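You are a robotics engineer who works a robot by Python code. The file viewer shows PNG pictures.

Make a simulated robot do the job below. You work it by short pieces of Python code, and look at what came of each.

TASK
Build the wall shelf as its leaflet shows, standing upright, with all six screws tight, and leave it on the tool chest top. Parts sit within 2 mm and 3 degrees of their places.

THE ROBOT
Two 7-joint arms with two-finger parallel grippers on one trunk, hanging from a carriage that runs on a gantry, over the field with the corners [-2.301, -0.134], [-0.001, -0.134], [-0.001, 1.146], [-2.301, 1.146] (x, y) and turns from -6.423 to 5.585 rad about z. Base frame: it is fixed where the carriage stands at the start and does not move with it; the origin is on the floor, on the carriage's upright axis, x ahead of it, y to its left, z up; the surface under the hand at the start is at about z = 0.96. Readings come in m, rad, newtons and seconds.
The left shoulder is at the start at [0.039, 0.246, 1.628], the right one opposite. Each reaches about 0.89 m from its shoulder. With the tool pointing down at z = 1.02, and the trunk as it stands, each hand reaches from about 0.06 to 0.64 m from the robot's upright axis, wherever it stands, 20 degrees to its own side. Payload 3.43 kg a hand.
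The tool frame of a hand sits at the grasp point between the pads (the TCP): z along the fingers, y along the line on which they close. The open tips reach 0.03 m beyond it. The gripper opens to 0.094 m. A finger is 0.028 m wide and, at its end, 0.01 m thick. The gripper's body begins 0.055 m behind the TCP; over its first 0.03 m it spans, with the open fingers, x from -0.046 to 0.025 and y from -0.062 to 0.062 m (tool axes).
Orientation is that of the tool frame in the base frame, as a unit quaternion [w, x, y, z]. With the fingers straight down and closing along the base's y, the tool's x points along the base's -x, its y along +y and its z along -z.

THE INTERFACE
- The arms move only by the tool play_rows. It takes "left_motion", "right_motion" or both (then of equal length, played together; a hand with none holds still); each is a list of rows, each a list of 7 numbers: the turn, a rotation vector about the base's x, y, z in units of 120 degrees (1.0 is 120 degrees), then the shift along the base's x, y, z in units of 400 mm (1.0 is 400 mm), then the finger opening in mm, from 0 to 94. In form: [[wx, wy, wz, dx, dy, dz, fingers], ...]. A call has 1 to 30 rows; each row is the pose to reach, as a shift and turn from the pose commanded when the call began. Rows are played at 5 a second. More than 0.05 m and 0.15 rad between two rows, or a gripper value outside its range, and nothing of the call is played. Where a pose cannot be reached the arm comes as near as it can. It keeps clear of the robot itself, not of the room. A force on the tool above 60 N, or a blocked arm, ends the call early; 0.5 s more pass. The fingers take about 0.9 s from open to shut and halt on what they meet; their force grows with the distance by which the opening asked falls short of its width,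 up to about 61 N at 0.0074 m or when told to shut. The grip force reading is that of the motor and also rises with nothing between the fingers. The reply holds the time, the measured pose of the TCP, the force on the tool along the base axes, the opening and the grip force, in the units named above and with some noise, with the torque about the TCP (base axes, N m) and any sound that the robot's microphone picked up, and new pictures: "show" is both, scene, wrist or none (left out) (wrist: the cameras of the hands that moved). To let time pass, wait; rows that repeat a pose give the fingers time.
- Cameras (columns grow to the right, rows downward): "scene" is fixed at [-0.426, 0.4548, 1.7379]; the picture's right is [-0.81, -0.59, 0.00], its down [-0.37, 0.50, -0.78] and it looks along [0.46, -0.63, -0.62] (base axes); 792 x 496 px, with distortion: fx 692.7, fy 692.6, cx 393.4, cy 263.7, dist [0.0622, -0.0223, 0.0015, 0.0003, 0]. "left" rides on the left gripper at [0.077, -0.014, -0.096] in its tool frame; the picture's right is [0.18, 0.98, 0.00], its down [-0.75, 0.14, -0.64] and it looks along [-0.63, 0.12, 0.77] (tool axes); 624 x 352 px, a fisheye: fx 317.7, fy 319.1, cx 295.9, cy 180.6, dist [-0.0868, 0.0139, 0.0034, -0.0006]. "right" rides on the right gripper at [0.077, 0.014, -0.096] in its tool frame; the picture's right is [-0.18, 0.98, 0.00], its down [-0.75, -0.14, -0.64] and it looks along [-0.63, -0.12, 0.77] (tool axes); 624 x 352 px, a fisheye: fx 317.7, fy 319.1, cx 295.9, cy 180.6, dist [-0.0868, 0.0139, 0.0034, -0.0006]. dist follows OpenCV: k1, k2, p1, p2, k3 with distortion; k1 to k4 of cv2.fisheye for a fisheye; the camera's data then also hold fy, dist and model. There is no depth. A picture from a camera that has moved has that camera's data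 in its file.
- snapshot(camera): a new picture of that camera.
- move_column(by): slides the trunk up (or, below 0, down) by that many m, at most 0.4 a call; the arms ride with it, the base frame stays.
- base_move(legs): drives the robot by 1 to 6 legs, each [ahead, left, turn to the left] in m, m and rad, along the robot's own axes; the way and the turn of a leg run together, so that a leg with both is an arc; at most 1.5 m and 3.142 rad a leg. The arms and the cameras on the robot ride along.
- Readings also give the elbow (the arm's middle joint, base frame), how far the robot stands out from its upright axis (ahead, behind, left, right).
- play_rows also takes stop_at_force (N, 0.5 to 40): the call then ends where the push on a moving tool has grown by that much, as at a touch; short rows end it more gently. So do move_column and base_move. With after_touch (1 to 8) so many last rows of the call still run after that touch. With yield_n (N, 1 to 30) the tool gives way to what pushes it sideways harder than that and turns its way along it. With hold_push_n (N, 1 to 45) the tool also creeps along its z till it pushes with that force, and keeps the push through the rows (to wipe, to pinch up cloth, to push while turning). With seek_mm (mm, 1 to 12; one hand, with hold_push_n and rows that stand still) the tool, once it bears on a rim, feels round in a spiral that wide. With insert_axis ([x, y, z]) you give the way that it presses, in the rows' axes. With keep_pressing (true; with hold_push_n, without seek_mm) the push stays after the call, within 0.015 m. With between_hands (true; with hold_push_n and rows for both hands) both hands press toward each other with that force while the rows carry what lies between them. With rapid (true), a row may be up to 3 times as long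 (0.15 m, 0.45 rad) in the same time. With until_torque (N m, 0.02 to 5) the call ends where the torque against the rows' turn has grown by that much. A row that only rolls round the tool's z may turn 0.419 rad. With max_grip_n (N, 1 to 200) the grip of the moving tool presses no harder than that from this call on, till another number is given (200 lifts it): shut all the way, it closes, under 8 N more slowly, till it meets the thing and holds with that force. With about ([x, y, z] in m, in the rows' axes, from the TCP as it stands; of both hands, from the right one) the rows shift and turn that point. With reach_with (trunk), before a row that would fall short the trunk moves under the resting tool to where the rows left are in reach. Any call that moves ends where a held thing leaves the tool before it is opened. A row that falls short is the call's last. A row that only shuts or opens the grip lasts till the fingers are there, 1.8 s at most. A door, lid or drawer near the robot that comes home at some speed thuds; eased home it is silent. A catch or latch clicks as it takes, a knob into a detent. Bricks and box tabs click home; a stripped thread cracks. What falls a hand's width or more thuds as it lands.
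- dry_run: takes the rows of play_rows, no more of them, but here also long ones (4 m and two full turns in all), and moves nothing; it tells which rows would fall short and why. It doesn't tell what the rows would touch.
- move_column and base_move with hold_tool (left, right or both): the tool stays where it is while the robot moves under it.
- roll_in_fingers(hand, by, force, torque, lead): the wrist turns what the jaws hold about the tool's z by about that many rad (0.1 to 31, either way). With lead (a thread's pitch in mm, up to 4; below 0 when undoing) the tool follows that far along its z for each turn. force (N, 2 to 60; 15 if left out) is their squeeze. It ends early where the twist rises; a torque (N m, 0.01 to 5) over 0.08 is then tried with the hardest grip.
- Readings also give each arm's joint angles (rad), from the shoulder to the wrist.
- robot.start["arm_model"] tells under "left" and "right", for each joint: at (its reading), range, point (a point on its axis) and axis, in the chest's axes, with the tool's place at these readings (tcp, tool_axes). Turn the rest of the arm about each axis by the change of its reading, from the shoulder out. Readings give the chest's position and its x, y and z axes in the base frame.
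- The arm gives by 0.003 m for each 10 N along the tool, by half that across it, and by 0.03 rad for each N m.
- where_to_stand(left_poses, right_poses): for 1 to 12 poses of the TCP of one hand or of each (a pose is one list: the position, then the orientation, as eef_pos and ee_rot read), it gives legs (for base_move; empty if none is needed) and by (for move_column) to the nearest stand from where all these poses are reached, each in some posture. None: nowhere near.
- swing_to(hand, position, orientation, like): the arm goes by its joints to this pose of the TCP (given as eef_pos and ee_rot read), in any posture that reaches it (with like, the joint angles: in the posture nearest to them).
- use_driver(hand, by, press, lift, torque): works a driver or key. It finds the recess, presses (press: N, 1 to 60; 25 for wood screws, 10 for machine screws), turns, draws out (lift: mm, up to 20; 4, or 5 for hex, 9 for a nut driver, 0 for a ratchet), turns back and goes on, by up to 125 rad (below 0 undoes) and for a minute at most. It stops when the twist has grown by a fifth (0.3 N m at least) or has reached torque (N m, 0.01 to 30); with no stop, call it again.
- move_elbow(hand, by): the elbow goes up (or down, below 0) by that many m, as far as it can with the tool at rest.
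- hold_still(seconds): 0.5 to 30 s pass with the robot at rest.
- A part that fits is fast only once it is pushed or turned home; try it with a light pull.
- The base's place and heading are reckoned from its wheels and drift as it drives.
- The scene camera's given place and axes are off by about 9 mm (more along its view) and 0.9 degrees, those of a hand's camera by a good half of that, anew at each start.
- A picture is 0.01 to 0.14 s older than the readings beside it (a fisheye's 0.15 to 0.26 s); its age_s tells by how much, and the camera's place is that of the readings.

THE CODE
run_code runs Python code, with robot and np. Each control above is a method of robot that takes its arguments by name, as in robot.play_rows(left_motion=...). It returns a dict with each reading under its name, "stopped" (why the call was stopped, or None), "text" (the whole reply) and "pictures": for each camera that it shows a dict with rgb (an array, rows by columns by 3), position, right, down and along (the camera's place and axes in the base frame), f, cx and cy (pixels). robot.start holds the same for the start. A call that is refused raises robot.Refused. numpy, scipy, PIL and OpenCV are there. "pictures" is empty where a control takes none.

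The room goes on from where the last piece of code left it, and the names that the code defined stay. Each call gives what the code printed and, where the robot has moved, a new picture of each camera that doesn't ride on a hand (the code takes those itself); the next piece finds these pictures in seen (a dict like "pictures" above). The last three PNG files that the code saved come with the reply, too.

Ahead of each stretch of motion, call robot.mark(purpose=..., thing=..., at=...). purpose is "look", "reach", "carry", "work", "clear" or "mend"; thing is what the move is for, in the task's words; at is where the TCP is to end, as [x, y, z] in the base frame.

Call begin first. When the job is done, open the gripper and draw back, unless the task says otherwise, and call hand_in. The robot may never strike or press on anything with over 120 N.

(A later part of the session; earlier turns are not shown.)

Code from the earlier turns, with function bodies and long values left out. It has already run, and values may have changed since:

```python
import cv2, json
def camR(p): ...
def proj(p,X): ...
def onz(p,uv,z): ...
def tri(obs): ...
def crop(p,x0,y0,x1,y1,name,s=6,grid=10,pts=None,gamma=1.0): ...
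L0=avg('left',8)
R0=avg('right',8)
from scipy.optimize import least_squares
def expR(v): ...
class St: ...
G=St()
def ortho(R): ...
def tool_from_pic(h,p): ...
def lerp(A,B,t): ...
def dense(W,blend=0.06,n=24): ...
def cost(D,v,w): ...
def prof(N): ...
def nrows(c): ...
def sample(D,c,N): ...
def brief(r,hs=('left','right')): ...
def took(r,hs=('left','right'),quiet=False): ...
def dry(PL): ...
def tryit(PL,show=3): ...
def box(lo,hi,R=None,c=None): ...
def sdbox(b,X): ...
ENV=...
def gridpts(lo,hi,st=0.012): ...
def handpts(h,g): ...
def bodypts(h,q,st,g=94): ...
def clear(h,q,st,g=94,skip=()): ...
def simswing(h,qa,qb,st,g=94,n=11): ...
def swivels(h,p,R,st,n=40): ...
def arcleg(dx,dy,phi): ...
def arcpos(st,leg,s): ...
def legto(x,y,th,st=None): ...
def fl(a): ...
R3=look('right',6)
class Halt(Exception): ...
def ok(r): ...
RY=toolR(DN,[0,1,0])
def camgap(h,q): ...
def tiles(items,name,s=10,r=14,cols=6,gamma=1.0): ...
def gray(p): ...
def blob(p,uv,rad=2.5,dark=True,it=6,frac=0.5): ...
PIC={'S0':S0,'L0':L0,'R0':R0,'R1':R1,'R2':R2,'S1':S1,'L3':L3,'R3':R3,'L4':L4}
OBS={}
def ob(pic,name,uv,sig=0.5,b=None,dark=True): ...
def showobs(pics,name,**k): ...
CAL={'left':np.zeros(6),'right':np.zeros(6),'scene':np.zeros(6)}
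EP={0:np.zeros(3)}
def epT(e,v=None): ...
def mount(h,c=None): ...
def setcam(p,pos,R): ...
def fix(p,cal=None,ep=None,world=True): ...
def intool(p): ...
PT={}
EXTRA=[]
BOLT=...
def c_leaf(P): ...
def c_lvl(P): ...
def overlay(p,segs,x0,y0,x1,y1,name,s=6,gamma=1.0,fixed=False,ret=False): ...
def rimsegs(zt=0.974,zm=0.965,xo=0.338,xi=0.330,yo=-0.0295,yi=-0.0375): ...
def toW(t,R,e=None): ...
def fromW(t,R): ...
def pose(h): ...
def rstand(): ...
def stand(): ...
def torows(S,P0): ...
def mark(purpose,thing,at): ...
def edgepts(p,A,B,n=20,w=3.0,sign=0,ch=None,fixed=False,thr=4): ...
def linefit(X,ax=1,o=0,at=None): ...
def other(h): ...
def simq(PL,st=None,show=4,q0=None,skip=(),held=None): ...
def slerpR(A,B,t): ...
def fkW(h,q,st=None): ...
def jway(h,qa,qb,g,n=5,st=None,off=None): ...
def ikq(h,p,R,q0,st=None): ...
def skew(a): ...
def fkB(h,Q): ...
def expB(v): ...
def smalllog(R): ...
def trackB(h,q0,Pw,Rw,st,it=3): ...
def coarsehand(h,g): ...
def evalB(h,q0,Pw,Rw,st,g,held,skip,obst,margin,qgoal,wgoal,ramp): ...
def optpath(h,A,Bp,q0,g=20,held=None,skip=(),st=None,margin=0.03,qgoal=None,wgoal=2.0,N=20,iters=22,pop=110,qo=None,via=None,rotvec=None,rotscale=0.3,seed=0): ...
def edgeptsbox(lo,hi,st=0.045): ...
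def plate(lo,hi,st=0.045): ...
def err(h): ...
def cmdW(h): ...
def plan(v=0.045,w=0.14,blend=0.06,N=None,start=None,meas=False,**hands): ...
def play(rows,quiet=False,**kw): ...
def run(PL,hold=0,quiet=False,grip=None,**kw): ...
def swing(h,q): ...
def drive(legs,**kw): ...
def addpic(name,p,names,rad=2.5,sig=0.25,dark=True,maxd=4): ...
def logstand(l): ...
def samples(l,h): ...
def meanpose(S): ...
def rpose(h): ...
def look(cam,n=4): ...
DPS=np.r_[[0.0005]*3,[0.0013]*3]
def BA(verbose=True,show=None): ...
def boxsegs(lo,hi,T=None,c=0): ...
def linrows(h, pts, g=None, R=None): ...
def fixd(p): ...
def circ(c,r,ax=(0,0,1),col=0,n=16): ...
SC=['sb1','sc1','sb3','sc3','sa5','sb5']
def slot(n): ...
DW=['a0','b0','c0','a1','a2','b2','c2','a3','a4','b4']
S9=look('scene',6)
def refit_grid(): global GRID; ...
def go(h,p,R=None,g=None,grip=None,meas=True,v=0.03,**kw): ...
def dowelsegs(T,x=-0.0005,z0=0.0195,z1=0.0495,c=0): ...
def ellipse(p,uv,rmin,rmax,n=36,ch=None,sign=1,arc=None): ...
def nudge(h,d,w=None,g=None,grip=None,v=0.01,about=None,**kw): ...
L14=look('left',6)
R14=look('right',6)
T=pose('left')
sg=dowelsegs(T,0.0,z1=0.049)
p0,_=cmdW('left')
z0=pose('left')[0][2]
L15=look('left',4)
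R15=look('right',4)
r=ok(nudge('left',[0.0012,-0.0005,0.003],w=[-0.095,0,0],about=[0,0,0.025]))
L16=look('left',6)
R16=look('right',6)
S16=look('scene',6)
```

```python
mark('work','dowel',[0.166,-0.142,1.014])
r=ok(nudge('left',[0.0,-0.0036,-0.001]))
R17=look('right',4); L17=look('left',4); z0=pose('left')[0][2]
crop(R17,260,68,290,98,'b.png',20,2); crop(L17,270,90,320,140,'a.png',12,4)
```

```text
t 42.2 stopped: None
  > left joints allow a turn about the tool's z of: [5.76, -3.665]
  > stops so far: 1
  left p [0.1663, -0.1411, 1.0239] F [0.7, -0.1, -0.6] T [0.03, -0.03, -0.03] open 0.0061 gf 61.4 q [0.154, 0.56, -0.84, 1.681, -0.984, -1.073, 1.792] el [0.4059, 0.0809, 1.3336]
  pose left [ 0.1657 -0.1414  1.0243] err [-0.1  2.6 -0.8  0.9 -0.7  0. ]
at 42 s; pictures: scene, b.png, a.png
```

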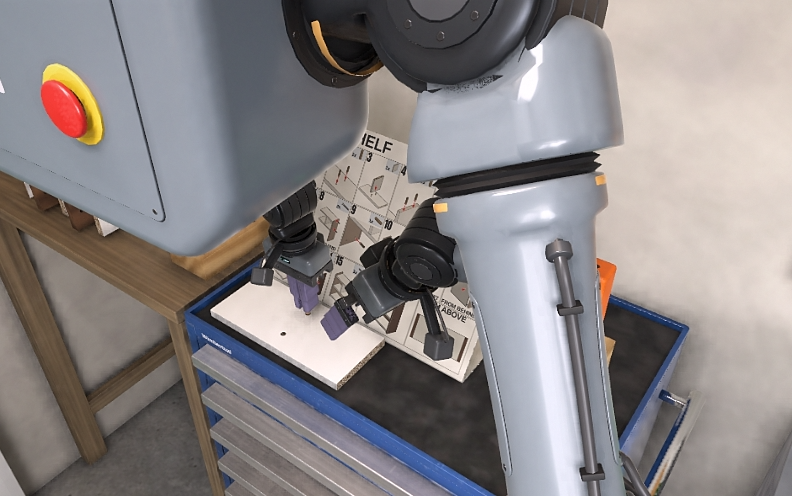

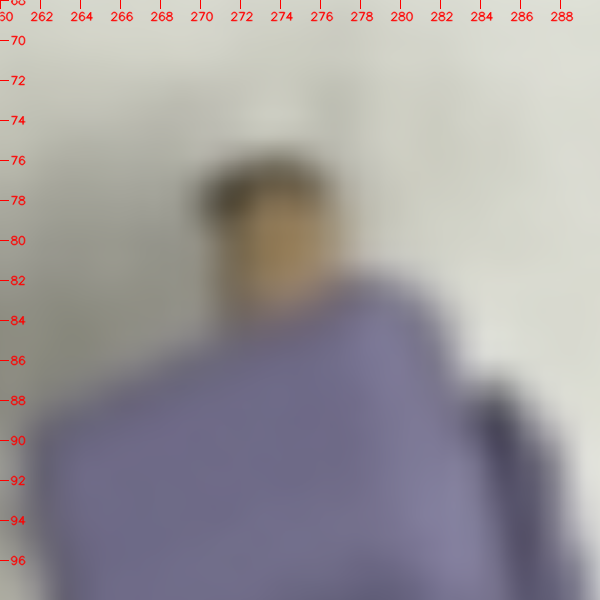

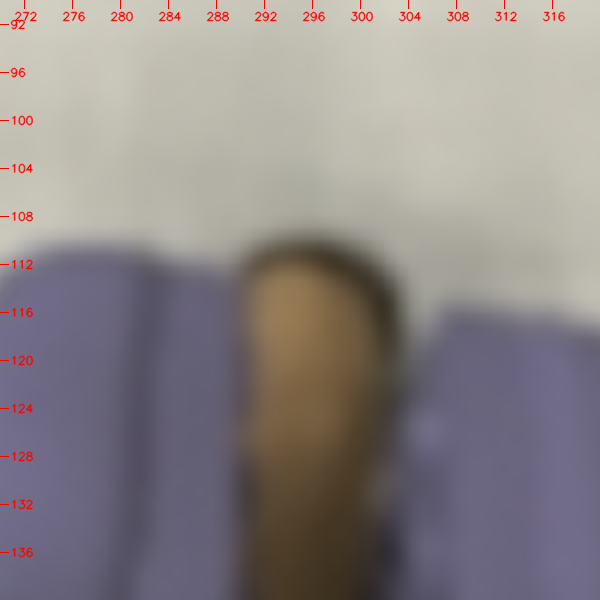

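```python
def seek(h,push,mm,axis=(0,0,-1),n=2,**kw):
    z0=pose(h)[0]; ax=epT(G.epoch)[0].T@np.array(axis,float)
    r=play({h:[[0,0,0,0,0,0,float(G.grip[h])]]*n},hold_push_n=push,seek_mm=mm,insert_axis=fl(ax),**kw); p=pose(h)[0]; print('  moved',((p-z0)*1000).round(1),'now',p); return r
r=seek('left',20,3)
R18=look('right',4); L18=look('left',4)
crop(R18,255,60,300,100,'b.png',16,4); crop(L18,250,80,340,160,'a.png',8)
```

```text
t 45.7 stopped: stopped in row 2 (left hand): it sank and bears again, or is held from two sides; the commanded pose is now the measured one
  > left_mean force: [0.5, 1.43, 8.59]
  > right_mean force: [0.1, 0.15, 0.05]
  > left joints allow a turn about the tool's z of: [5.76, -3.491]
  > the left tool went since the first touch: [-0.0008, 0.0009, -0.0095]
  > stops so far: 1
  > stopped in row 2 (left hand): it sank and bears again, or is held from two sides; the commanded pose is now the measured one
  left p [0.1674, -0.1406, 1.0134] F [-0.6, 0.3, -0.4] T [-0.01, 0.0, -0.01] open 0.0061 gf 61.0 q [0.155, 0.578, -0.89, 1.665, -0.862, -1.054, 1.726] el [0.4095, 0.0823, 1.3354]
  moved [  0.8   0.9 -11.8] now [ 0.1665 -0.1404  1.0124]
at 46 s; pictures: scene, b.png, a.png
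```

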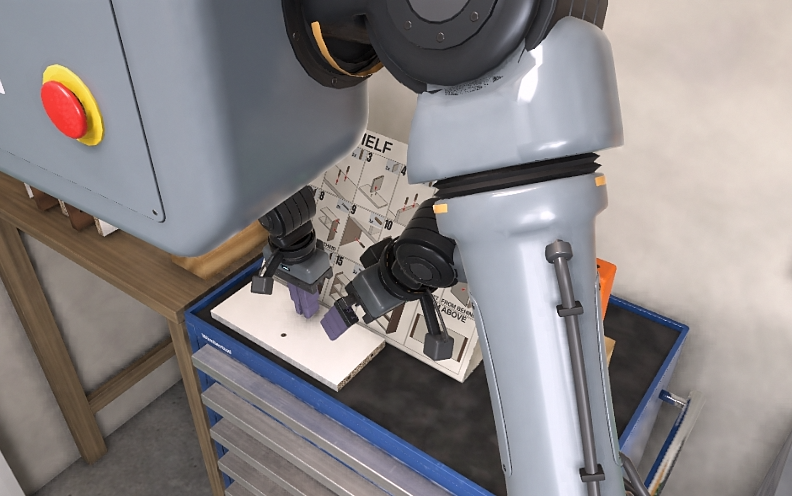

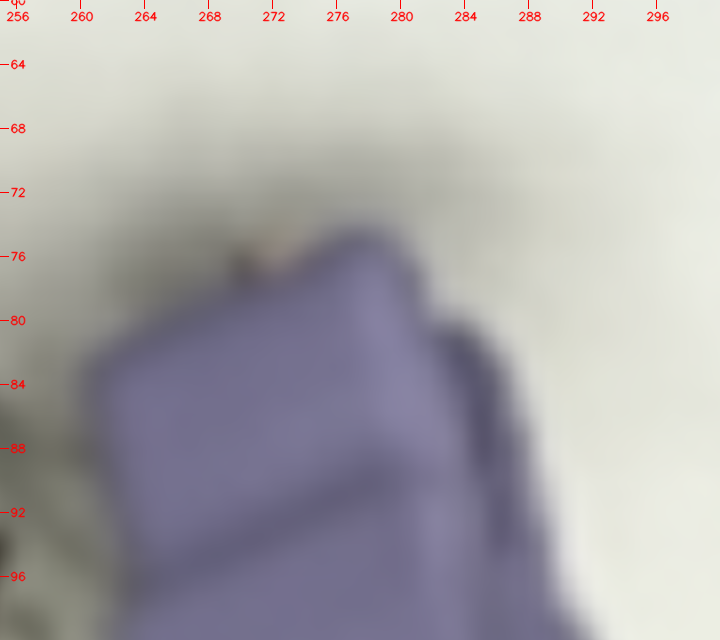

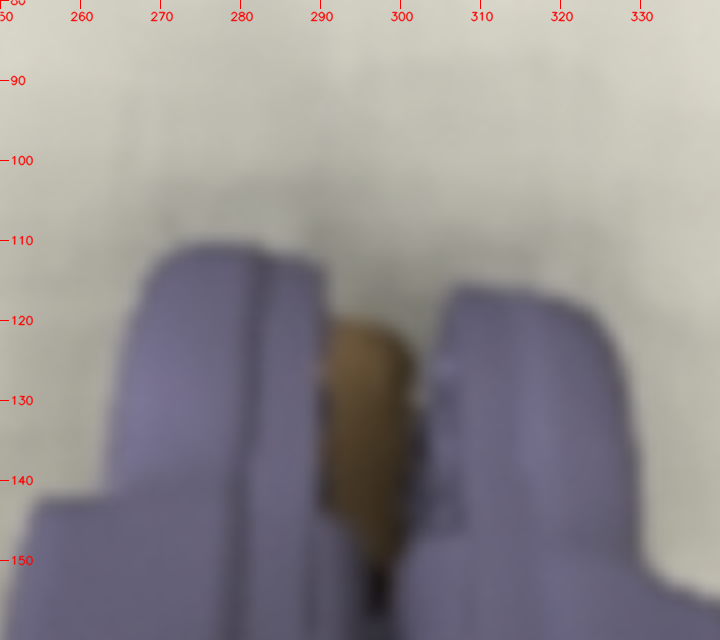

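```python
def push(h,F,n=6,axis=None,**kw):
    z0=pose(h)[0]
    if axis is not None: kw['insert_axis']=fl(epT(G.epoch)[0].T@np.array(axis,float))
    r=play({h:[[0,0,0,0,0,0,float(G.grip[h])]]*n},hold_push_n=F,**kw); p=pose(h)[0]; print('  moved',((p-z0)*1000).round(1),'now',p); return r
r=push('left',35,6)
R19=look('right',4); L19=look('left',4)
crop(R19,255,60,300,100,'b.png',16,4); crop(L19,250,80,340,160,'a.png',8)
```

```text
t 47.2 stopped: None
  > left_mean force: [0.61, 5.13, 24.25]
  > right_mean force: [0.06, 0.04, -0.07]
  > left joints allow a turn about the tool's z of: [5.76, -3.491]
  > stops so far: 1
  left p [0.1658, -0.1445, 1.0089] F [1.3, 6.2, 27.9] T [0.05, 0.01, -0.01] open 0.0062 gf 61.2 q [0.164, 0.574, -0.909, 1.641, -0.819, -1.04, 1.695] el [0.4056, 0.0792, 1.3398]
  moved [-0.9 -3.8 -5.2] now [ 0.1655 -0.1442  1.0072]
at 47 s; pictures: scene, b.png, a.png
```

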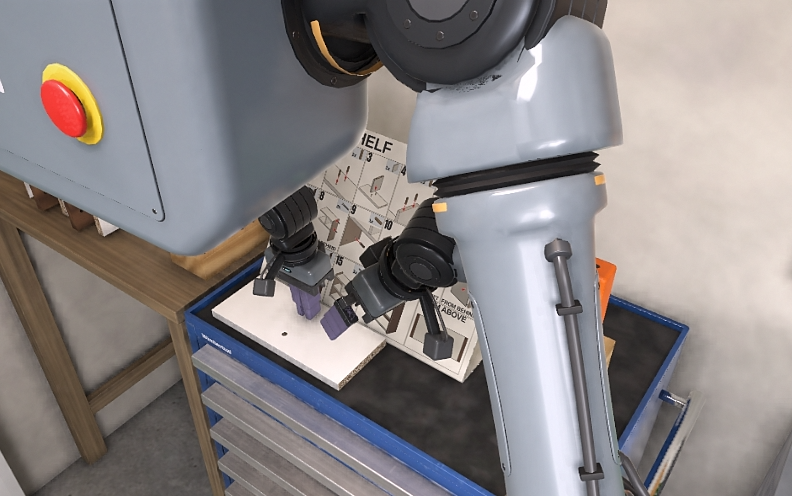

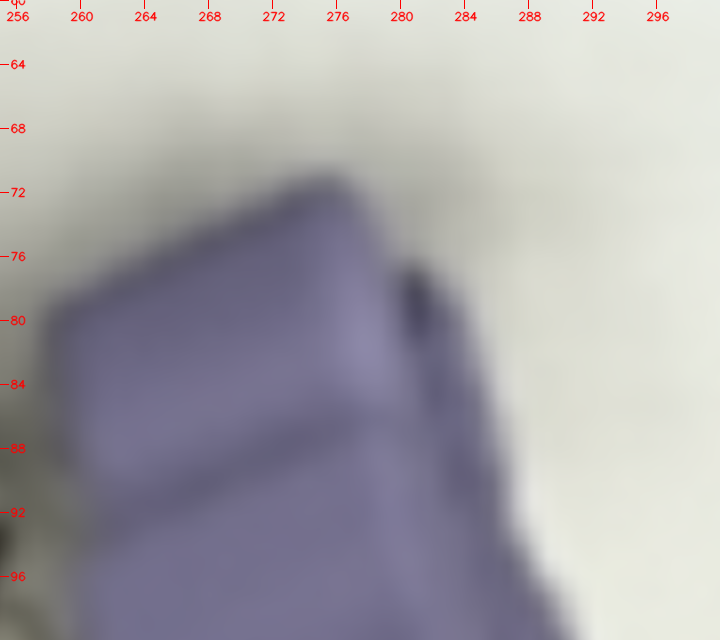

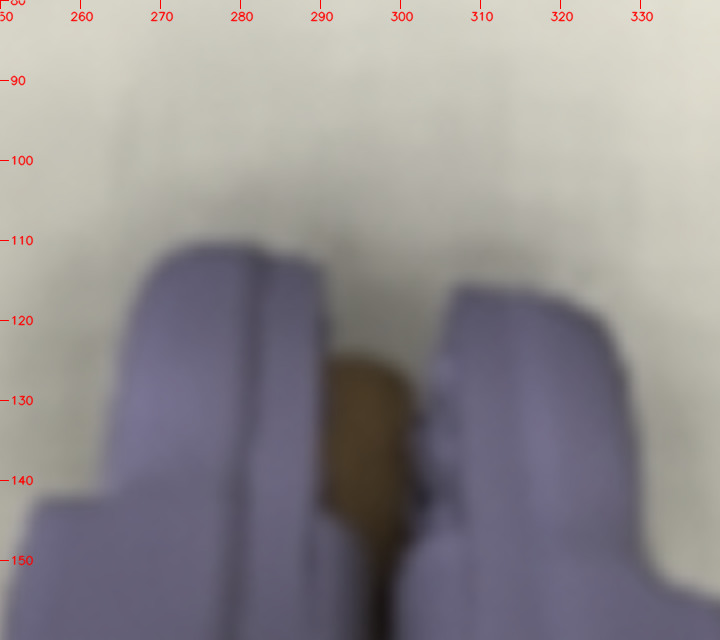

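```python
p0,_=cmdW('left')
PL=linrows('left',[(p0+[0,0.002,0.0085],0.003)]); r=run(PL,hold=2)
R20=look('right',4)
```

```text
t 48.3 stopped: None
  > left_mean force: [-0.26, -0.94, 2.13]
  > right_mean force: [-0.01, -0.26, -0.42]
  > left joints allow a turn about the tool's z of: [5.76, -3.491]
  > stops so far: 1
  left p [0.1674, -0.1415, 1.0072] F [-0.5, -0.4, 1.8] T [-0.14, 0.0, -0.03] open 0.0061 gf 60.9 q [0.159, 0.579, -0.908, 1.648, -0.817, -1.042, 1.695] el [0.4096, 0.0794, 1.3373]
  pose left [ 0.1665 -0.1417  1.0069] err [ 0.9  0.6 -8.8 -1.5 -0.3  1.2]
at 48 s; pictures: scene
```

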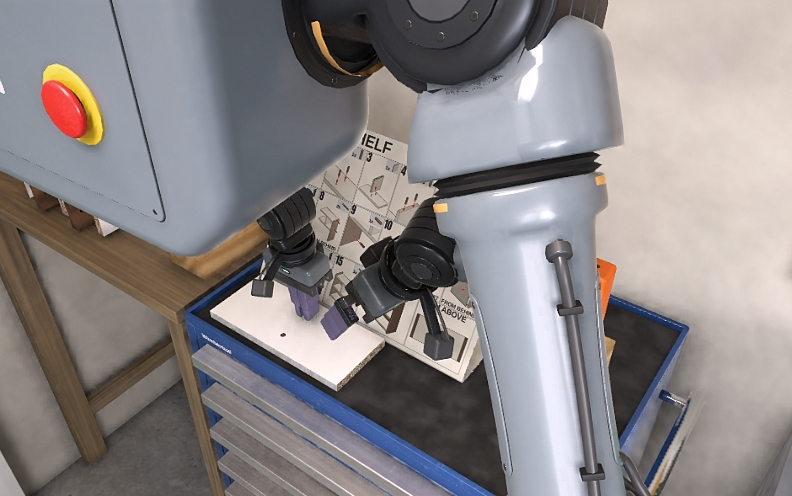

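```python
def sync(h): G.cmd[h]=rpose(h)
sync('left'); p0,_=cmdW('left')
r=run(linrows('left',[(p0+[0,0,0.0045],0.0025)]),hold=3)
R21=look('right',4); L21=look('left',4)
for p in(R20,R21): print(blob(p,(313,64.3),5))
crop(L21,250,80,340,160,'a.png',6)
```

```text
t 49.4 stopped: None
  > left_mean force: [-0.16, -0.35, -3.02]
  > right_mean force: [0.07, -0.22, 0.15]
  > left joints allow a turn about the tool's z of: [5.76, -3.491]
  > stops so far: 1
  left p [0.1665, -0.1401, 1.0098] F [0.1, -0.3, -2.9] T [-0.06, -0.03, -0.02] open 0.0061 gf 60.8 q [0.154, 0.579, -0.897, 1.658, -0.836, -1.051, 1.705] el [0.4049, 0.0817, 1.3389]
  pose left [ 0.1668 -0.1405  1.0099] err [ 0.4  1.1 -1.5  2.7 -1.7  0.3]
[314.9672  63.1362]
[315.6367  64.9046]
at 49 s; pictures: scene, a.png
```

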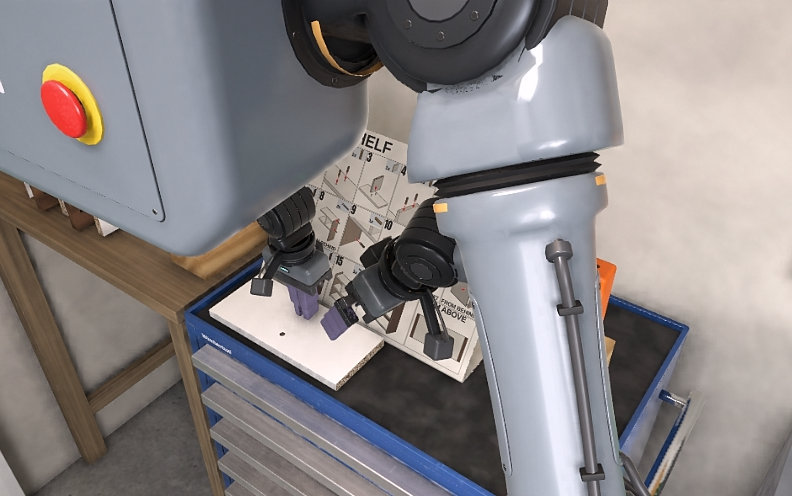

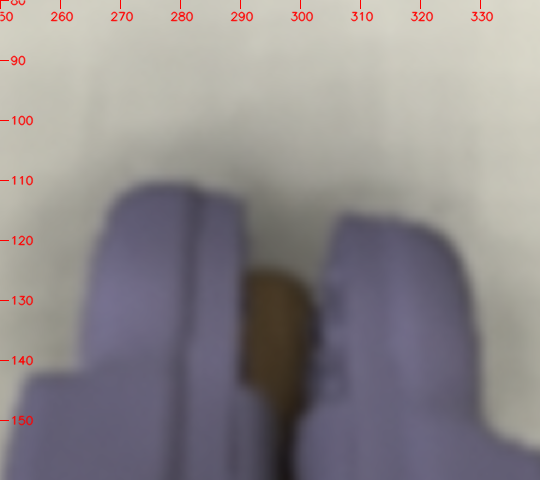

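```python
p0,R0_=cmdW('left'); G.held['left']=None
mark('clear','dowel',p0+[0,0,0.04])
S=[(p0+[0,0.002,-0.001],R0_,0),(p0+[0,0.002,-0.004],R0_,0),(p0+[0,0.002,-0.0045],R0_,0),(p0+[0,0.002,-0.0045],R0_,22)]
r=ok(run({'left':((p0,R0_,0),S)}))
p0,R0_=cmdW('left'); s=slot('a0'); pd=np.array([s[0],s[1],1.039]); mark('reach','dowel',pd)
ENV['work']=box([0.033,-0.175,0.9],[0.306,-0.050,0.976]); ENV['dow']=box([0.16,-0.15,0.9],[0.173,-0.08,0.997])
up=(p0+[0,0,0.032],R0_); q1=ikq('left',up[0],up[1],G.r['left_joint angles'])
mid=optpath('left',up,(pd+[0,0,0.025],RY),q1,22,None,margin=0.02,via=[0,0,0.02],N=12,rotscale=0.1,qgoal=np.array([0,1.1,-0.5,1.7,-1.0,-0.55,1.6]))
PL=plan(left=[up+(22,0.02)]+mid); simq(PL,show=2)
r=ok(run(PL))
R22=look('right',6); L22=look('left',4)
hw=onz(fixd(PIC['R3']),blob(R22,(316,63),5),0.9753)[0]; print('h2 now',hw)
h1n=hw+PT['h1']-PT['h2']
sg=sum([circ(h1n+[0,0,z],0.004,col=c) for z,c in((0,1),(0.015,0),(0.020,2))],[])
overlay(dict(fixd(PIC['R3']),rgb=R22['rgb']),sg,255,60,300,105,'b.png',18,fixed=True)
```

```text
t 50.5 stopped: None
  > left joints allow a turn about the tool's z of: [5.76, -3.491]
  > stops so far: 1
  left p [0.1677, -0.1394, 1.0075] F [0.4, 0.0, 0.1] T [0.01, 0.0, 0.0] open 0.0218 gf 0.0 q [0.155, 0.581, -0.906, 1.651, -0.819, -1.044, 1.695] el [0.4091, 0.0818, 1.3362]
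  pose left [ 0.1672 -0.1401  1.0069] err [ 0.8 -0.5 -0.   2.3 -1.5 -1.1]
opt cost 1.45 min clear 0.021 q end [ 0.04  0.99 -0.55  1.7  -1.15 -0.64  1.7 ]
left
  1 [ 0.188 -0.139  1.044] e0.000 mg0.43 [ 0.11  0.62 -0.77  1.77 -1.04 -1.07  1.82] el[0.42 0.09 1.34] dow 0.016 oth0.16 cg0.178 
  3 [ 0.27  -0.136  1.058] e0.000 mg0.35 [ 0.07  0.79 -0.66  1.81 -1.12 -0.9   1.82] el[0.47 0.1  1.38] work 0.051 oth0.24 cg0.181 
  5 [ 0.352 -0.133  1.069] e0.000 mg0.30 [ 0.05  0.94 -0.57  1.77 -1.16 -0.72  1.77] el[0.51 0.11 1.42] block 0.019 oth0.31 cg0.183 
  7 [ 0.393 -0.13   1.064] e0.000 mg0.32 [ 0.04  0.99 -0.55  1.7  -1.15 -0.64  1.7 ] el[0.52 0.11 1.43] block 0.014 oth0.35 cg0.183 
t 52.5 stopped: None
  > left joints allow a turn about the tool's z of: [4.887, -1.571]
  > stops so far: 1
  left p [0.395, -0.1261, 1.0624] F [0.1, -1.3, 0.1] T [-0.02, -0.02, 0.03] open 0.0218 gf 0.2 q [0.038, 0.995, -0.562, 1.696, -1.136, -0.634, 1.693] el [0.5178, 0.1153, 1.4293]
  pose left [ 0.3951 -0.1271  1.0612] err [ 2.3  3.1 -2.8  3.1  0.2  0.1]
h2 now [ 0.1664 -0.0825  0.9753]
at 53 s; pictures: scene, b.png
```

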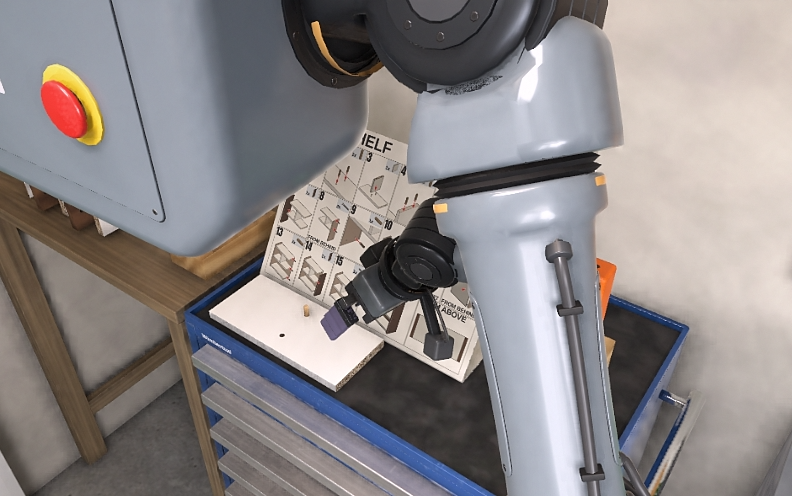

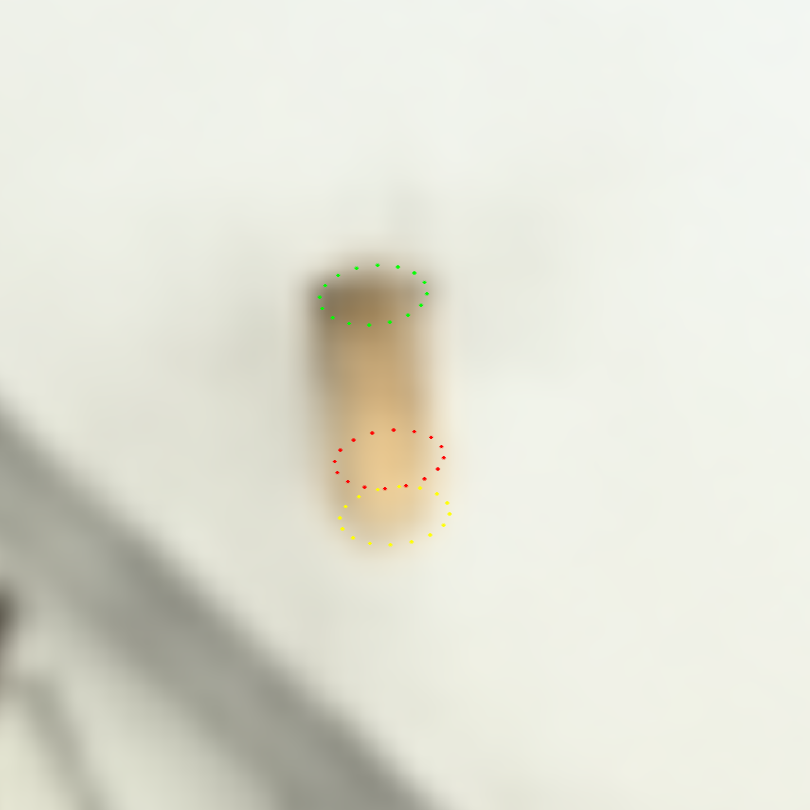

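```python
refit_grid()
G.empty=['b0']
def blocksegs(dz=0):
    sg=[]
    for n in DW:
        s=slot(n); sg+=circ([s[0],s[1],1.0062],0.0045,col=1)
        if n not in G.empty: sg+=circ([s[0],s[1],1.0197],0.003,col=0)
    for n in SC: sg+=circ(PT[n],0.005,col=3)
    return sg
T=pose('left'); overlay(L22,blocksegs()+[(T[0],T[0]+T[1]@[0,0,0.045],4)],220,60,400,200,'l.png',7)
c,ax=ellipse(L22,proj(fix(L22),np.r_[slot('b0')[:2],1.0062])[0],4,10); print(c,ax,onz(fix(L22),c,1.0062),slot('b0'))
```

```text
[342.4483 128.0361] (16.210342407226562, 17.215885162353516) [[ 0.4242 -0.1297  1.0062]] [ 0.4226 -0.1303  1.0149]
at 53 s; pictures: l.png
```

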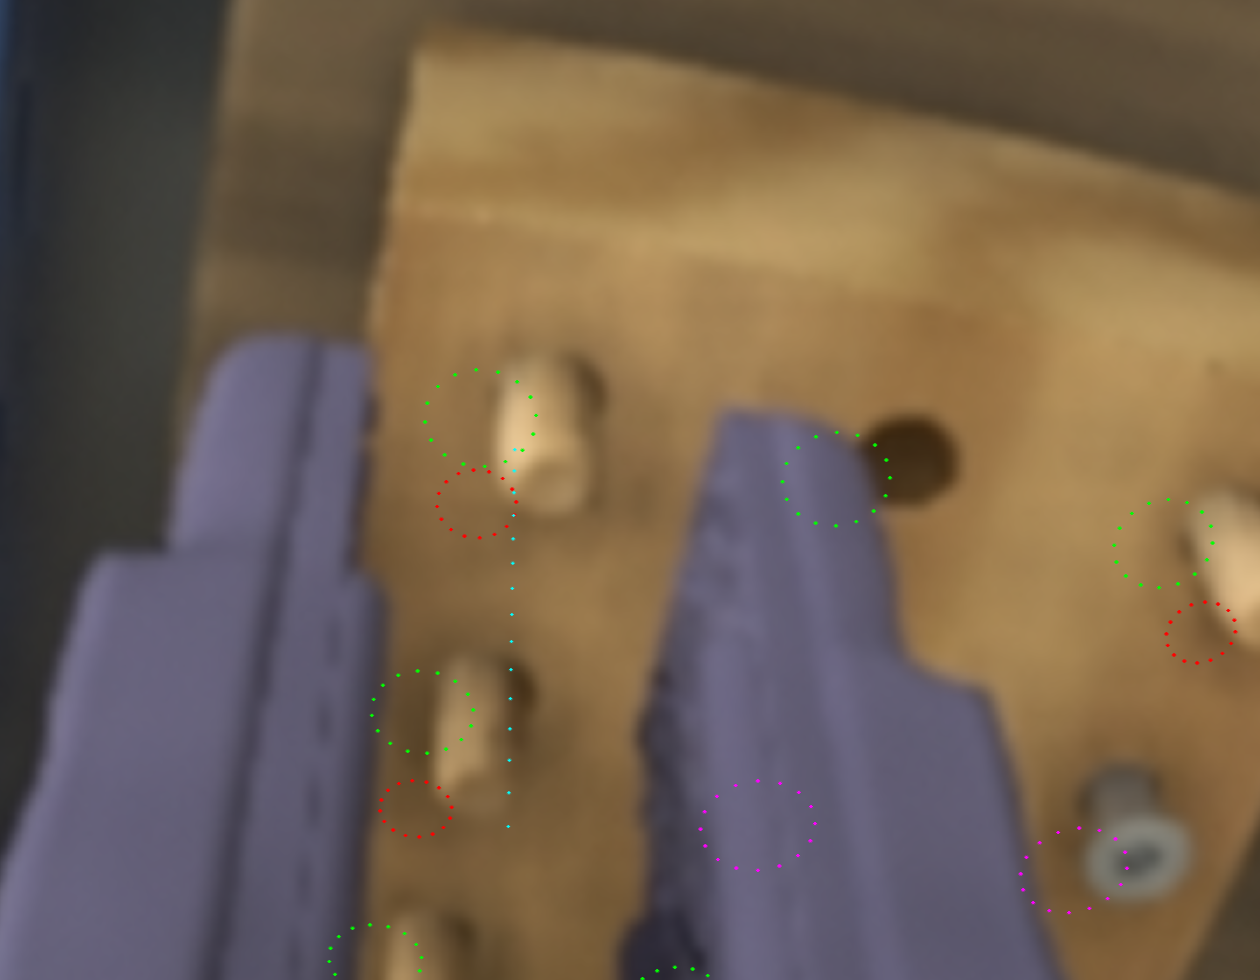

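```python
L23=look('left',4); print(L22['position'],L23['position'],L22['sd'],L23['sd'],L22['age_s'],L23['age_s'])
for p in(L22,L23): print(blob(p,(382.5,182.5),3),onz(fix(p),blob(p,(382.5,182.5),3),PT['sc1'][2]),PT['sc1'])
print([ (k,np.round(s[0],4)) for k,s in zip(('eef','fk'),samples(G.r,'left'))],tool_from_pic('left',L23)[0],G.cmd['left'][0],G.r['chest position'],G.r['robot x, y, heading'])
print('right cam now/before',blob(R22,(315.5,191),2),[ (n,blob(R22,OBS[('R3',n)][0],1.8),OBS[('R3',n)][0]) for n in('hb0',)])
R23=look('right',6)
a=gray(R3)[200:250,10:110]; b=gray(R23)[200:250,10:110]; print(cv2.phaseCorrelate(a,b))
S23=look('scene',6); print('scene block',cv2.phaseCorrelate(gray(S9)[250:285,175:250],gray(S23)[250:285,175:250]),'trunk',cv2.phaseCorrelate(gray(S9)[50:150,30:130],gray(S23)[50:150,30:130]))
overlay(L23,blocksegs(),0,0,624,352,'l.png',2.5)
```

```text
[ 0.3818 -0.0494  1.1567] [ 0.3818 -0.0494  1.1567] 1.8592088 8.0253315 0.248 0.248
[382.1872 183.2057] [[ 0.4577 -0.1583  1.015 ]] [ 0.4522 -0.1603  1.015 ]
[382.1256 183.2528] [[ 0.4576 -0.1583  1.015 ]] [ 0.4522 -0.1603  1.015 ]
[('eef', array([ 0.395 , -0.1261,  1.0624])), ('fk', array([ 0.3954, -0.1258,  1.0609]))] [ 0.396  -0.126   1.0604] [ 0.3932 -0.1291  1.064 ] [-0.0071, 0.1687, 1.6269] [-0.007, 0.169, -1.523]
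right cam now/before [313.711  194.2495] [('hb0', array([340.3777, 150.8087]), array([340.2426, 150.7974]))]
((0.2978162766769685, 0.19025223565469318), 0.9996042854309082)
scene block ((0.4486702128316864, 0.12209640314715031), 0.6202552858988444) trunk ((0.4080225027962072, 0.4602745564284305), 0.9750906118392945)
at 53 s; pictures: l.png
```

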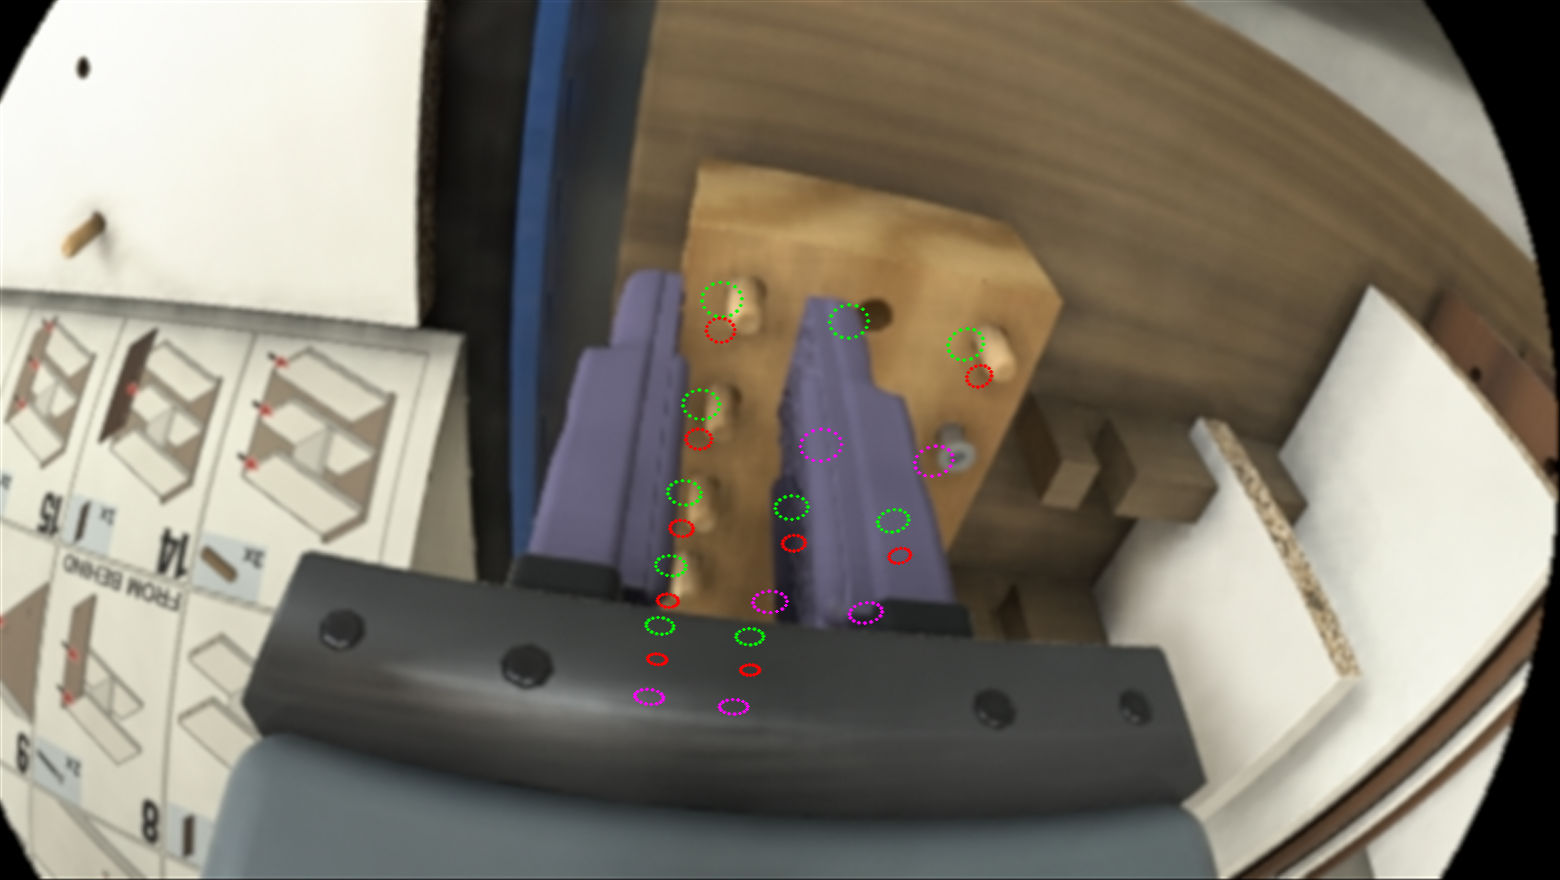

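```python
r=took(robot.hold_still(seconds=0.5),['left'])
L24=look('left',4); print(L24['position'],L24['age_s'],L24['sd'])
print(blob(L24,(380,182.5),3),onz(fix(L24),blob(L24,(380,182.5),3),PT['sc1'][2]),PT['sc1'],pose('left')[0],err('left'))
overlay(L24,blocksegs(),220,60,400,200,'l.png',5)
```

```text
t 53.0 stopped: None
  > left_mean force: [0.21, -0.04, -0.06]
  > right_mean force: [-0.23, 0.25, -0.31]
  > stops so far: 1
  left p [0.3946, -0.1262, 1.0624] F [-0.5, 0.6, -0.2] T [0.02, 0.0, -0.03] open 0.0218 gf 0.1 q [0.038, 0.993, -0.562, 1.696, -1.136, -0.635, 1.695] el [0.5178, 0.1153, 1.4293]
[ 0.3813 -0.0495  1.1566] 0.226 3.9425888
[375.559  184.0689] [[ 0.4529 -0.1598  1.015 ]] [ 0.4522 -0.1603  1.015 ] [ 0.3945 -0.1272  1.0611] [ 1.7  3.  -2.9  2.9  0.2  1. ]
at 53 s; pictures: scene, l.png
```

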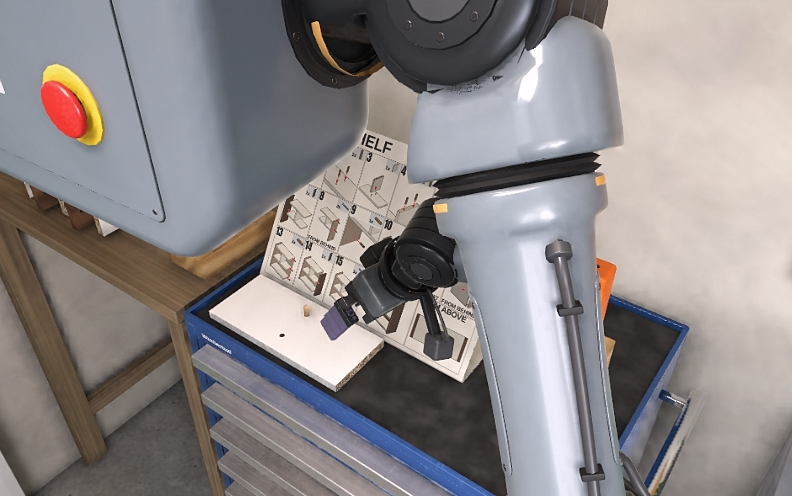

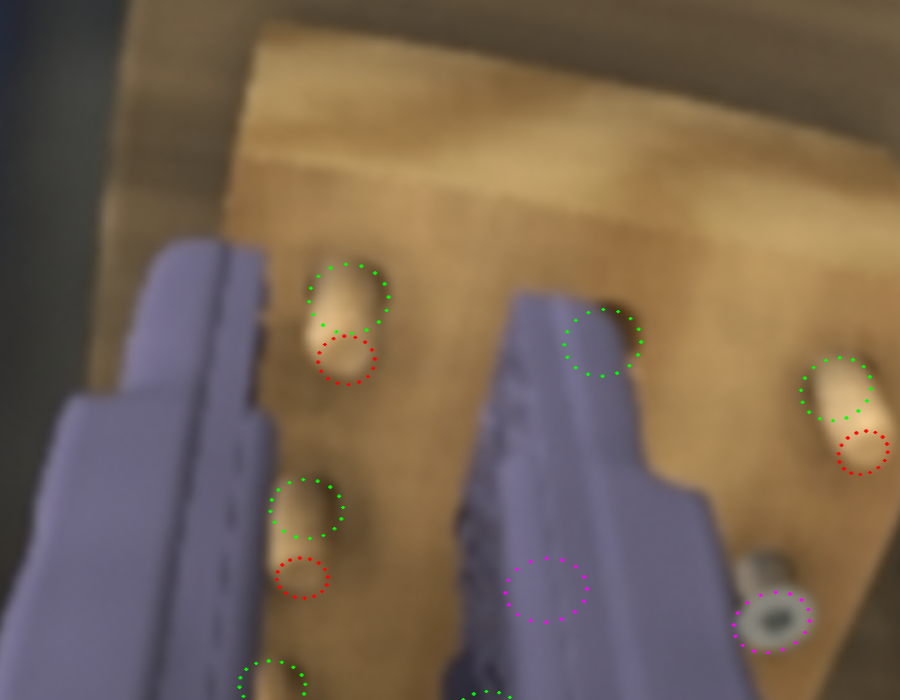

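```python
LOOSE={'R1':4,'R2':3,'L3':3,'R3':1.5,'L4':4,'L5':3,'L9':4,'L10':4,'L12':4,'L13':6}
def BA(verbose=True,show=None):
    from collections import Counter
    cnt=Counter(n for p,n in OBS); names=[n for n in cnt if cnt[n]>=2]; eps=sorted({PIC[p]['epoch'] for p,n in OBS if PIC[p]['cam']!='scene'}-{0})
    for n in names:
        if n not in PT: PT[n]=tri([(fix(PIC[p]),uv) for (p,m),(uv,s) in OBS.items() if m==n])[0]
    x0=np.r_[CAL['left'],CAL['right'],CAL['scene'],G.bolt,np.concatenate([EP.get(e,np.zeros(3)) for e in eps]),np.concatenate([PT[n] for n in names])]
    byp={}
    for (p,n),(uv,s) in OBS.items():
        if n in names: byp.setdefault(p,[]).append((names.index(n),uv,s))
    byp={p:(np.array([a[0] for a in v]),np.array([a[1] for a in v]),np.array([a[2] for a in v])) for p,v in byp.items()}
    pics=[p for p in byp if PIC[p]['cam']!='scene']; n0=len(x0); x0=np.r_[x0,np.concatenate([PIC[p].get('dp',np.zeros(6)) for p in pics])]; W=np.array([DPS*LOOSE.get(p,1) for p in pics])
    def un(x): return {'left':x[:6],'right':x[6:12],'scene':x[12:18]},x[18:22],{e:x[22+3*i:25+3*i] for i,e in enumerate(eps)},x[22+3*len(eps):n0].reshape(-1,3),x[n0:].reshape(-1,6)
    def res(x,det=False):
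        cal,b,ep,X,dp=un(x); out=[]; D={}
        for p,(ix,uv,s) in byp.items():
            q=fix(PIC[p],cal,ep)
            if p in pics: d=dp[pics.index(p)]; q=setcam(q,q['position']+d[:3],expR(d[3:])@camR(q))
            e=proj(q,X[ix])-uv; out.append((e/s[:,None]).ravel()); D[p]=e
        B=np.array([[b[0],-b[2],b[1]],[b[0],-b[3],b[1]],[b[0],b[3],b[1]],[b[0],b[2],b[1]]])
        for h,p in(('left',L0),('right',R0)):
            e=proj(setcam(p,*mount(h,cal[h])),B)-BOLT[h]; out.append(e.ravel()/0.5); D[h]=e
            out.append(cal[h]/np.r_[[0.003]*3,[0.006]*3])
        out+=[cal['scene']/np.r_[[0.006]*3,[0.009]*3],[(b[0]-0.025)/0.002]]+[ep[e]/[0.03,0.03,0.05] for e in eps]+[(dp/W).ravel()]
        Pn=dict(zip(names,X))
        for f in EXTRA: out.append(np.atleast_1d(f(Pn)))
        return D if det else np.concatenate(out)
    s=least_squares(res,x0,loss='soft_l1',f_scale=2,x_scale=0.001,max_nfev=15); cal,b,ep,X,dp=un(s.x)
    CAL.update({k:v.copy() for k,v in cal.items()}); EP.update({k:v.copy() for k,v in ep.items()}); PT.update(dict(zip(names,X))); G.bolt=b
    for p,d in zip(pics,dp): PIC[p]['dp']=d.copy()
    sd=np.sqrt(np.diag(np.linalg.inv(s.jac.T@s.jac)))
    if verbose:
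        print('cost %.1f'%s.cost,len(s.fun)-len(s.x)); 
        for i,k in enumerate(('left','right','scene')): print(k,(cal[k]*1000).round(1),'sd',(sd[6*i:6*i+6]*1000).round(1))
        print('ep',{e:(v*1000).round(1) for e,v in ep.items()}); D=res(s.x,True)
        for p,(ix,uv,sg) in byp.items():
            if show is None or p in show: print(p,'rms %.2f'%np.sqrt((D[p]**2).mean()),[(names[i],e.round(1)) for i,e in zip(ix,D[p]) if np.abs(e).max()>1.0],(dp[pics.index(p)]*1000).round(1) if p in pics else '')
PIC.update(L24=L24,R23=R23,S23=S23)
ob('L24','sc1',(375.6,184),0.25,3)
ob('L24','h2b',ellipse(L24,proj(fix(L24),[0.1664,-0.0825,0.9753])[0],1.2,7)[0],0.3); ob('R23','h2b',(316,63),0.25,5); ob('S23','h2b',(282,335.5),0.25,4)
for n in('g1','g2','g3','g4','g5','g6','g7','g8','g9','g10','g11','lf_base','rim_fl'):
    if n in('g2',): continue
    u=OBS[('R3',n)][0]; x,y=int(round(u[0])),int(round(u[1])); 
    if min(x,y)>=9:
        a=gray(R3)[y-8:y+9,x-8:x+9]; b=gray(R23)[y-9:y+10,x-9:x+10]; a=cv2.resize(a,None,fx=8,fy=8,interpolation=cv2.INTER_CUBIC); b=cv2.resize(b,None,fx=8,fy=8,interpolation=cv2.INTER_CUBIC)
        m=cv2.matchTemplate(b,a,cv2.TM_CCOEFF_NORMED); _,mx,_,loc=cv2.minMaxLoc(m)
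        if mx>0.9: ob('R23',n,u+np.array(loc)/8-1,0.6)
q=fix(L24); tiles([(L24,proj(q,PT[n])[0],n) for n in('lf_bl','d_pt','b3_pb','s4a','s4b','h2b') if n in PT]+[(L24,OBS[('L24','h2b')][0],'h2b')],'a.png',s=10,r=10,cols=6)
EXTRA.append(lambda P:(P['h2b'][2]-P['h2'][2])/0.0002)
BA(show=['L24','R23','S23','L6','L13','L4','L0','R0']); refit_grid(); print(PT['h2b'],PT['h2'],PT['h1'],PT['hb0'],slot('a0'),PT['d_pt'],PT['b3_pt'])
```

```text
cost 41.1 192
left [ 5.5  0.6 -5.4  4.2  1.3  3.6] sd [1.  0.5 1.4 1.8 2.3 2. ]
right [ 1.7 -0.8  0.7  1.5  1.5  9.8] sd [0.9 0.5 1.3 1.5 2.1 1.9]
scene [-1.7 -6.3  5.6 -0.1  8.7 -2.9] sd [3.1 3.6 3.  2.8 2.  2.8]
ep {1: array([ 0.6, -0.1, -2.2])}
L4 rms 0.21 [] [ 1.1 -0.4  0.9 -2.3  1.8 -0.7]
R0 rms 0.09 [] [ 0.2  0.  -0.2  0.1  0.4 -0.6]
L0 rms 0.18 [] [-0.2  0.  -0.1  0.   0.6  0. ]
L6 rms 0.10 [] [ 0.2  0.1  0.1 -0.3 -0.1  0.2]
L13 rms 0.17 [] [ 3.2 -1.2  1.8 -0.1  1.  -0.4]
L24 rms 0.04 [] [-0.2 -0.2  0.2 -0.4  0.1 -0.4]
R23 rms 0.16 [] [-0.  -0.1 -0.2  0.2 -0.  -0.4]
S23 rms 0.11 [] 
[ 0.1678 -0.0834  0.9745] [ 0.1688 -0.0875  0.9744] [ 0.1684 -0.1454  0.9745] [ 0.422  -0.1295  1.0061] [ 0.3931 -0.1304  1.014 ] [ 0.5818 -0.1628  1.0812] [ 0.6359 -0.0872  1.0957]
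at 53 s; pictures: a.png
```

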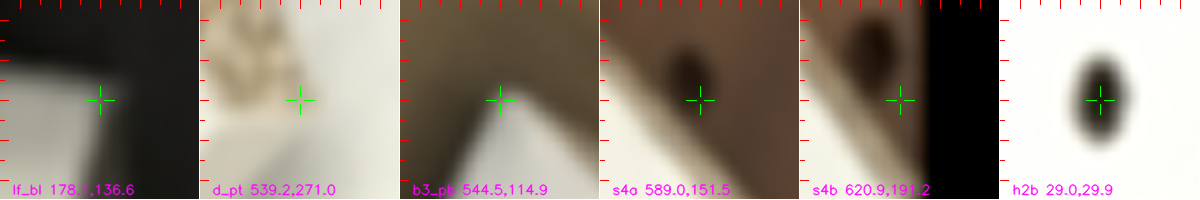

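```python
for n,uv in dict(s4a=(588,149.2),s4b=(618.4,186.8),b3_pb=(545,113.6),lf_bl=(178,135)).items(): ob('L24',n,uv,0.5)
BA(False); refit_grid(); sync('left')
def grab_dowel(n,dz=0.0,d=(0,0)):
    s=slot(n); pd=np.array([s[0]+d[0],s[1]+d[1],1.0382+dz]); mark('reach','dowel',pd)
    r=ok(go('left',pd,RY,20,grip=0,v=0.02,quiet=True)); G.pick=pose('left'); G.empty.append(n); G.held['left']=np.array([[0,0,0.05],[0,0,0.04]])
    print('gripped',r['left_opening'],G.pick[0],'want',pd,'F',r['left_force']); return r
def carry_dowel(target,R=RY,via=(0,0,0.02),qgoal=None,N=12,rotscale=0.1,lift=0.03,pre=0.012,margin=0.018,**kw):
    p0,R0_=cmdW('left'); up=(p0+[0,0,lift],R0_); q1=ikq('left',up[0],up[1],G.r['left_joint angles'])
    mid=optpath('left',up,(np.array(target)+[0,0,pre],R),q1,8,G.held['left'],margin=margin,via=via,N=N,rotscale=rotscale,qgoal=qgoal,**kw)
    return plan(left=[up+(0,0.008)]+mid[:-1]+[mid[-1]+(0,0.01),(np.array(target),R)])
grab_dowel('a0',d=(0.0002,0.0003))
tgt=np.r_[PT['h2b'][:2],0.9745+0.048+0.006]
PL=carry_dowel(tgt,qgoal=np.array([0.1,0.65,-0.85,1.7,-1.0,-1.0,1.8])); simq(PL,show=2)
mark('carry','dowel',tgt-[0,0,0.016])
r=ok(run(PL,hold=2))
L25=look('left',6); R25=look('right',6); T=pose('left')
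overlay(L25,dowelsegs(T,0,z1=0.048)+circ(PT['h2b'],0.004,col=1),270,90,320,140,'a.png',14); crop(R25,300,52,330,82,'b.png',22,2)
```

```text
gripped 0.0059 [ 0.3917 -0.1318  1.0389] want [ 0.3934 -0.1303  1.0382] F [0.4, -0.1, 0.4]
opt cost 3.82 min clear 0.022 q end [ 0.09  0.57 -0.79  1.79 -1.27 -1.09  2.05]
left
  1 [ 0.369 -0.126  1.067] e0.000 mg0.29 [ 0.04  0.97 -0.57  1.75 -1.17 -0.68  1.76] el[0.51 0.11 1.42] block 0.017 oth0.33 cg0.183 | held block 0.009
  3 [ 0.284 -0.11   1.059] e0.000 mg0.24 [ 0.06  0.82 -0.65  1.82 -1.23 -0.85  1.91] el[0.48 0.11 1.38] work 0.053 oth0.24 cg0.184 | held work 0.033
  5 [ 0.2   -0.091  1.046] e0.000 mg0.21 [ 0.08  0.65 -0.76  1.81 -1.26 -1.03  2.02] el[0.43 0.1  1.35] dow 0.022 oth0.16 cg0.184 | held work 0.020
  7 [ 0.168 -0.084  1.028] e0.000 mg0.29 [ 0.09  0.58 -0.82  1.76 -1.18 -1.08  1.98] el[0.41 0.1  1.33] dow 0.001 oth0.14 cg0.182 | held dow -0.004
t 57.2 stopped: None
  > left_mean force: [-0.58, 0.07, -0.79]
  > right_mean force: [-0.06, -0.39, -0.02]
  > left joints allow a turn about the tool's z of: [5.934, -3.84]
  > stops so far: 1
  left p [0.1652, -0.0871, 1.0333] F [0.5, -0.1, -0.9] T [0.0, 0.0, 0.03] open 0.0059 gf 61.7 q [0.098, 0.56, -0.813, 1.747, -1.22, -1.091, 2.005] el [0.4051, 0.0971, 1.333]
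  pose left [ 0.1649 -0.087   1.0315] err [-3.  -3.3  3.   3.3 -4.   1.3]
at 57 s; pictures: scene, a.png, b.png
```

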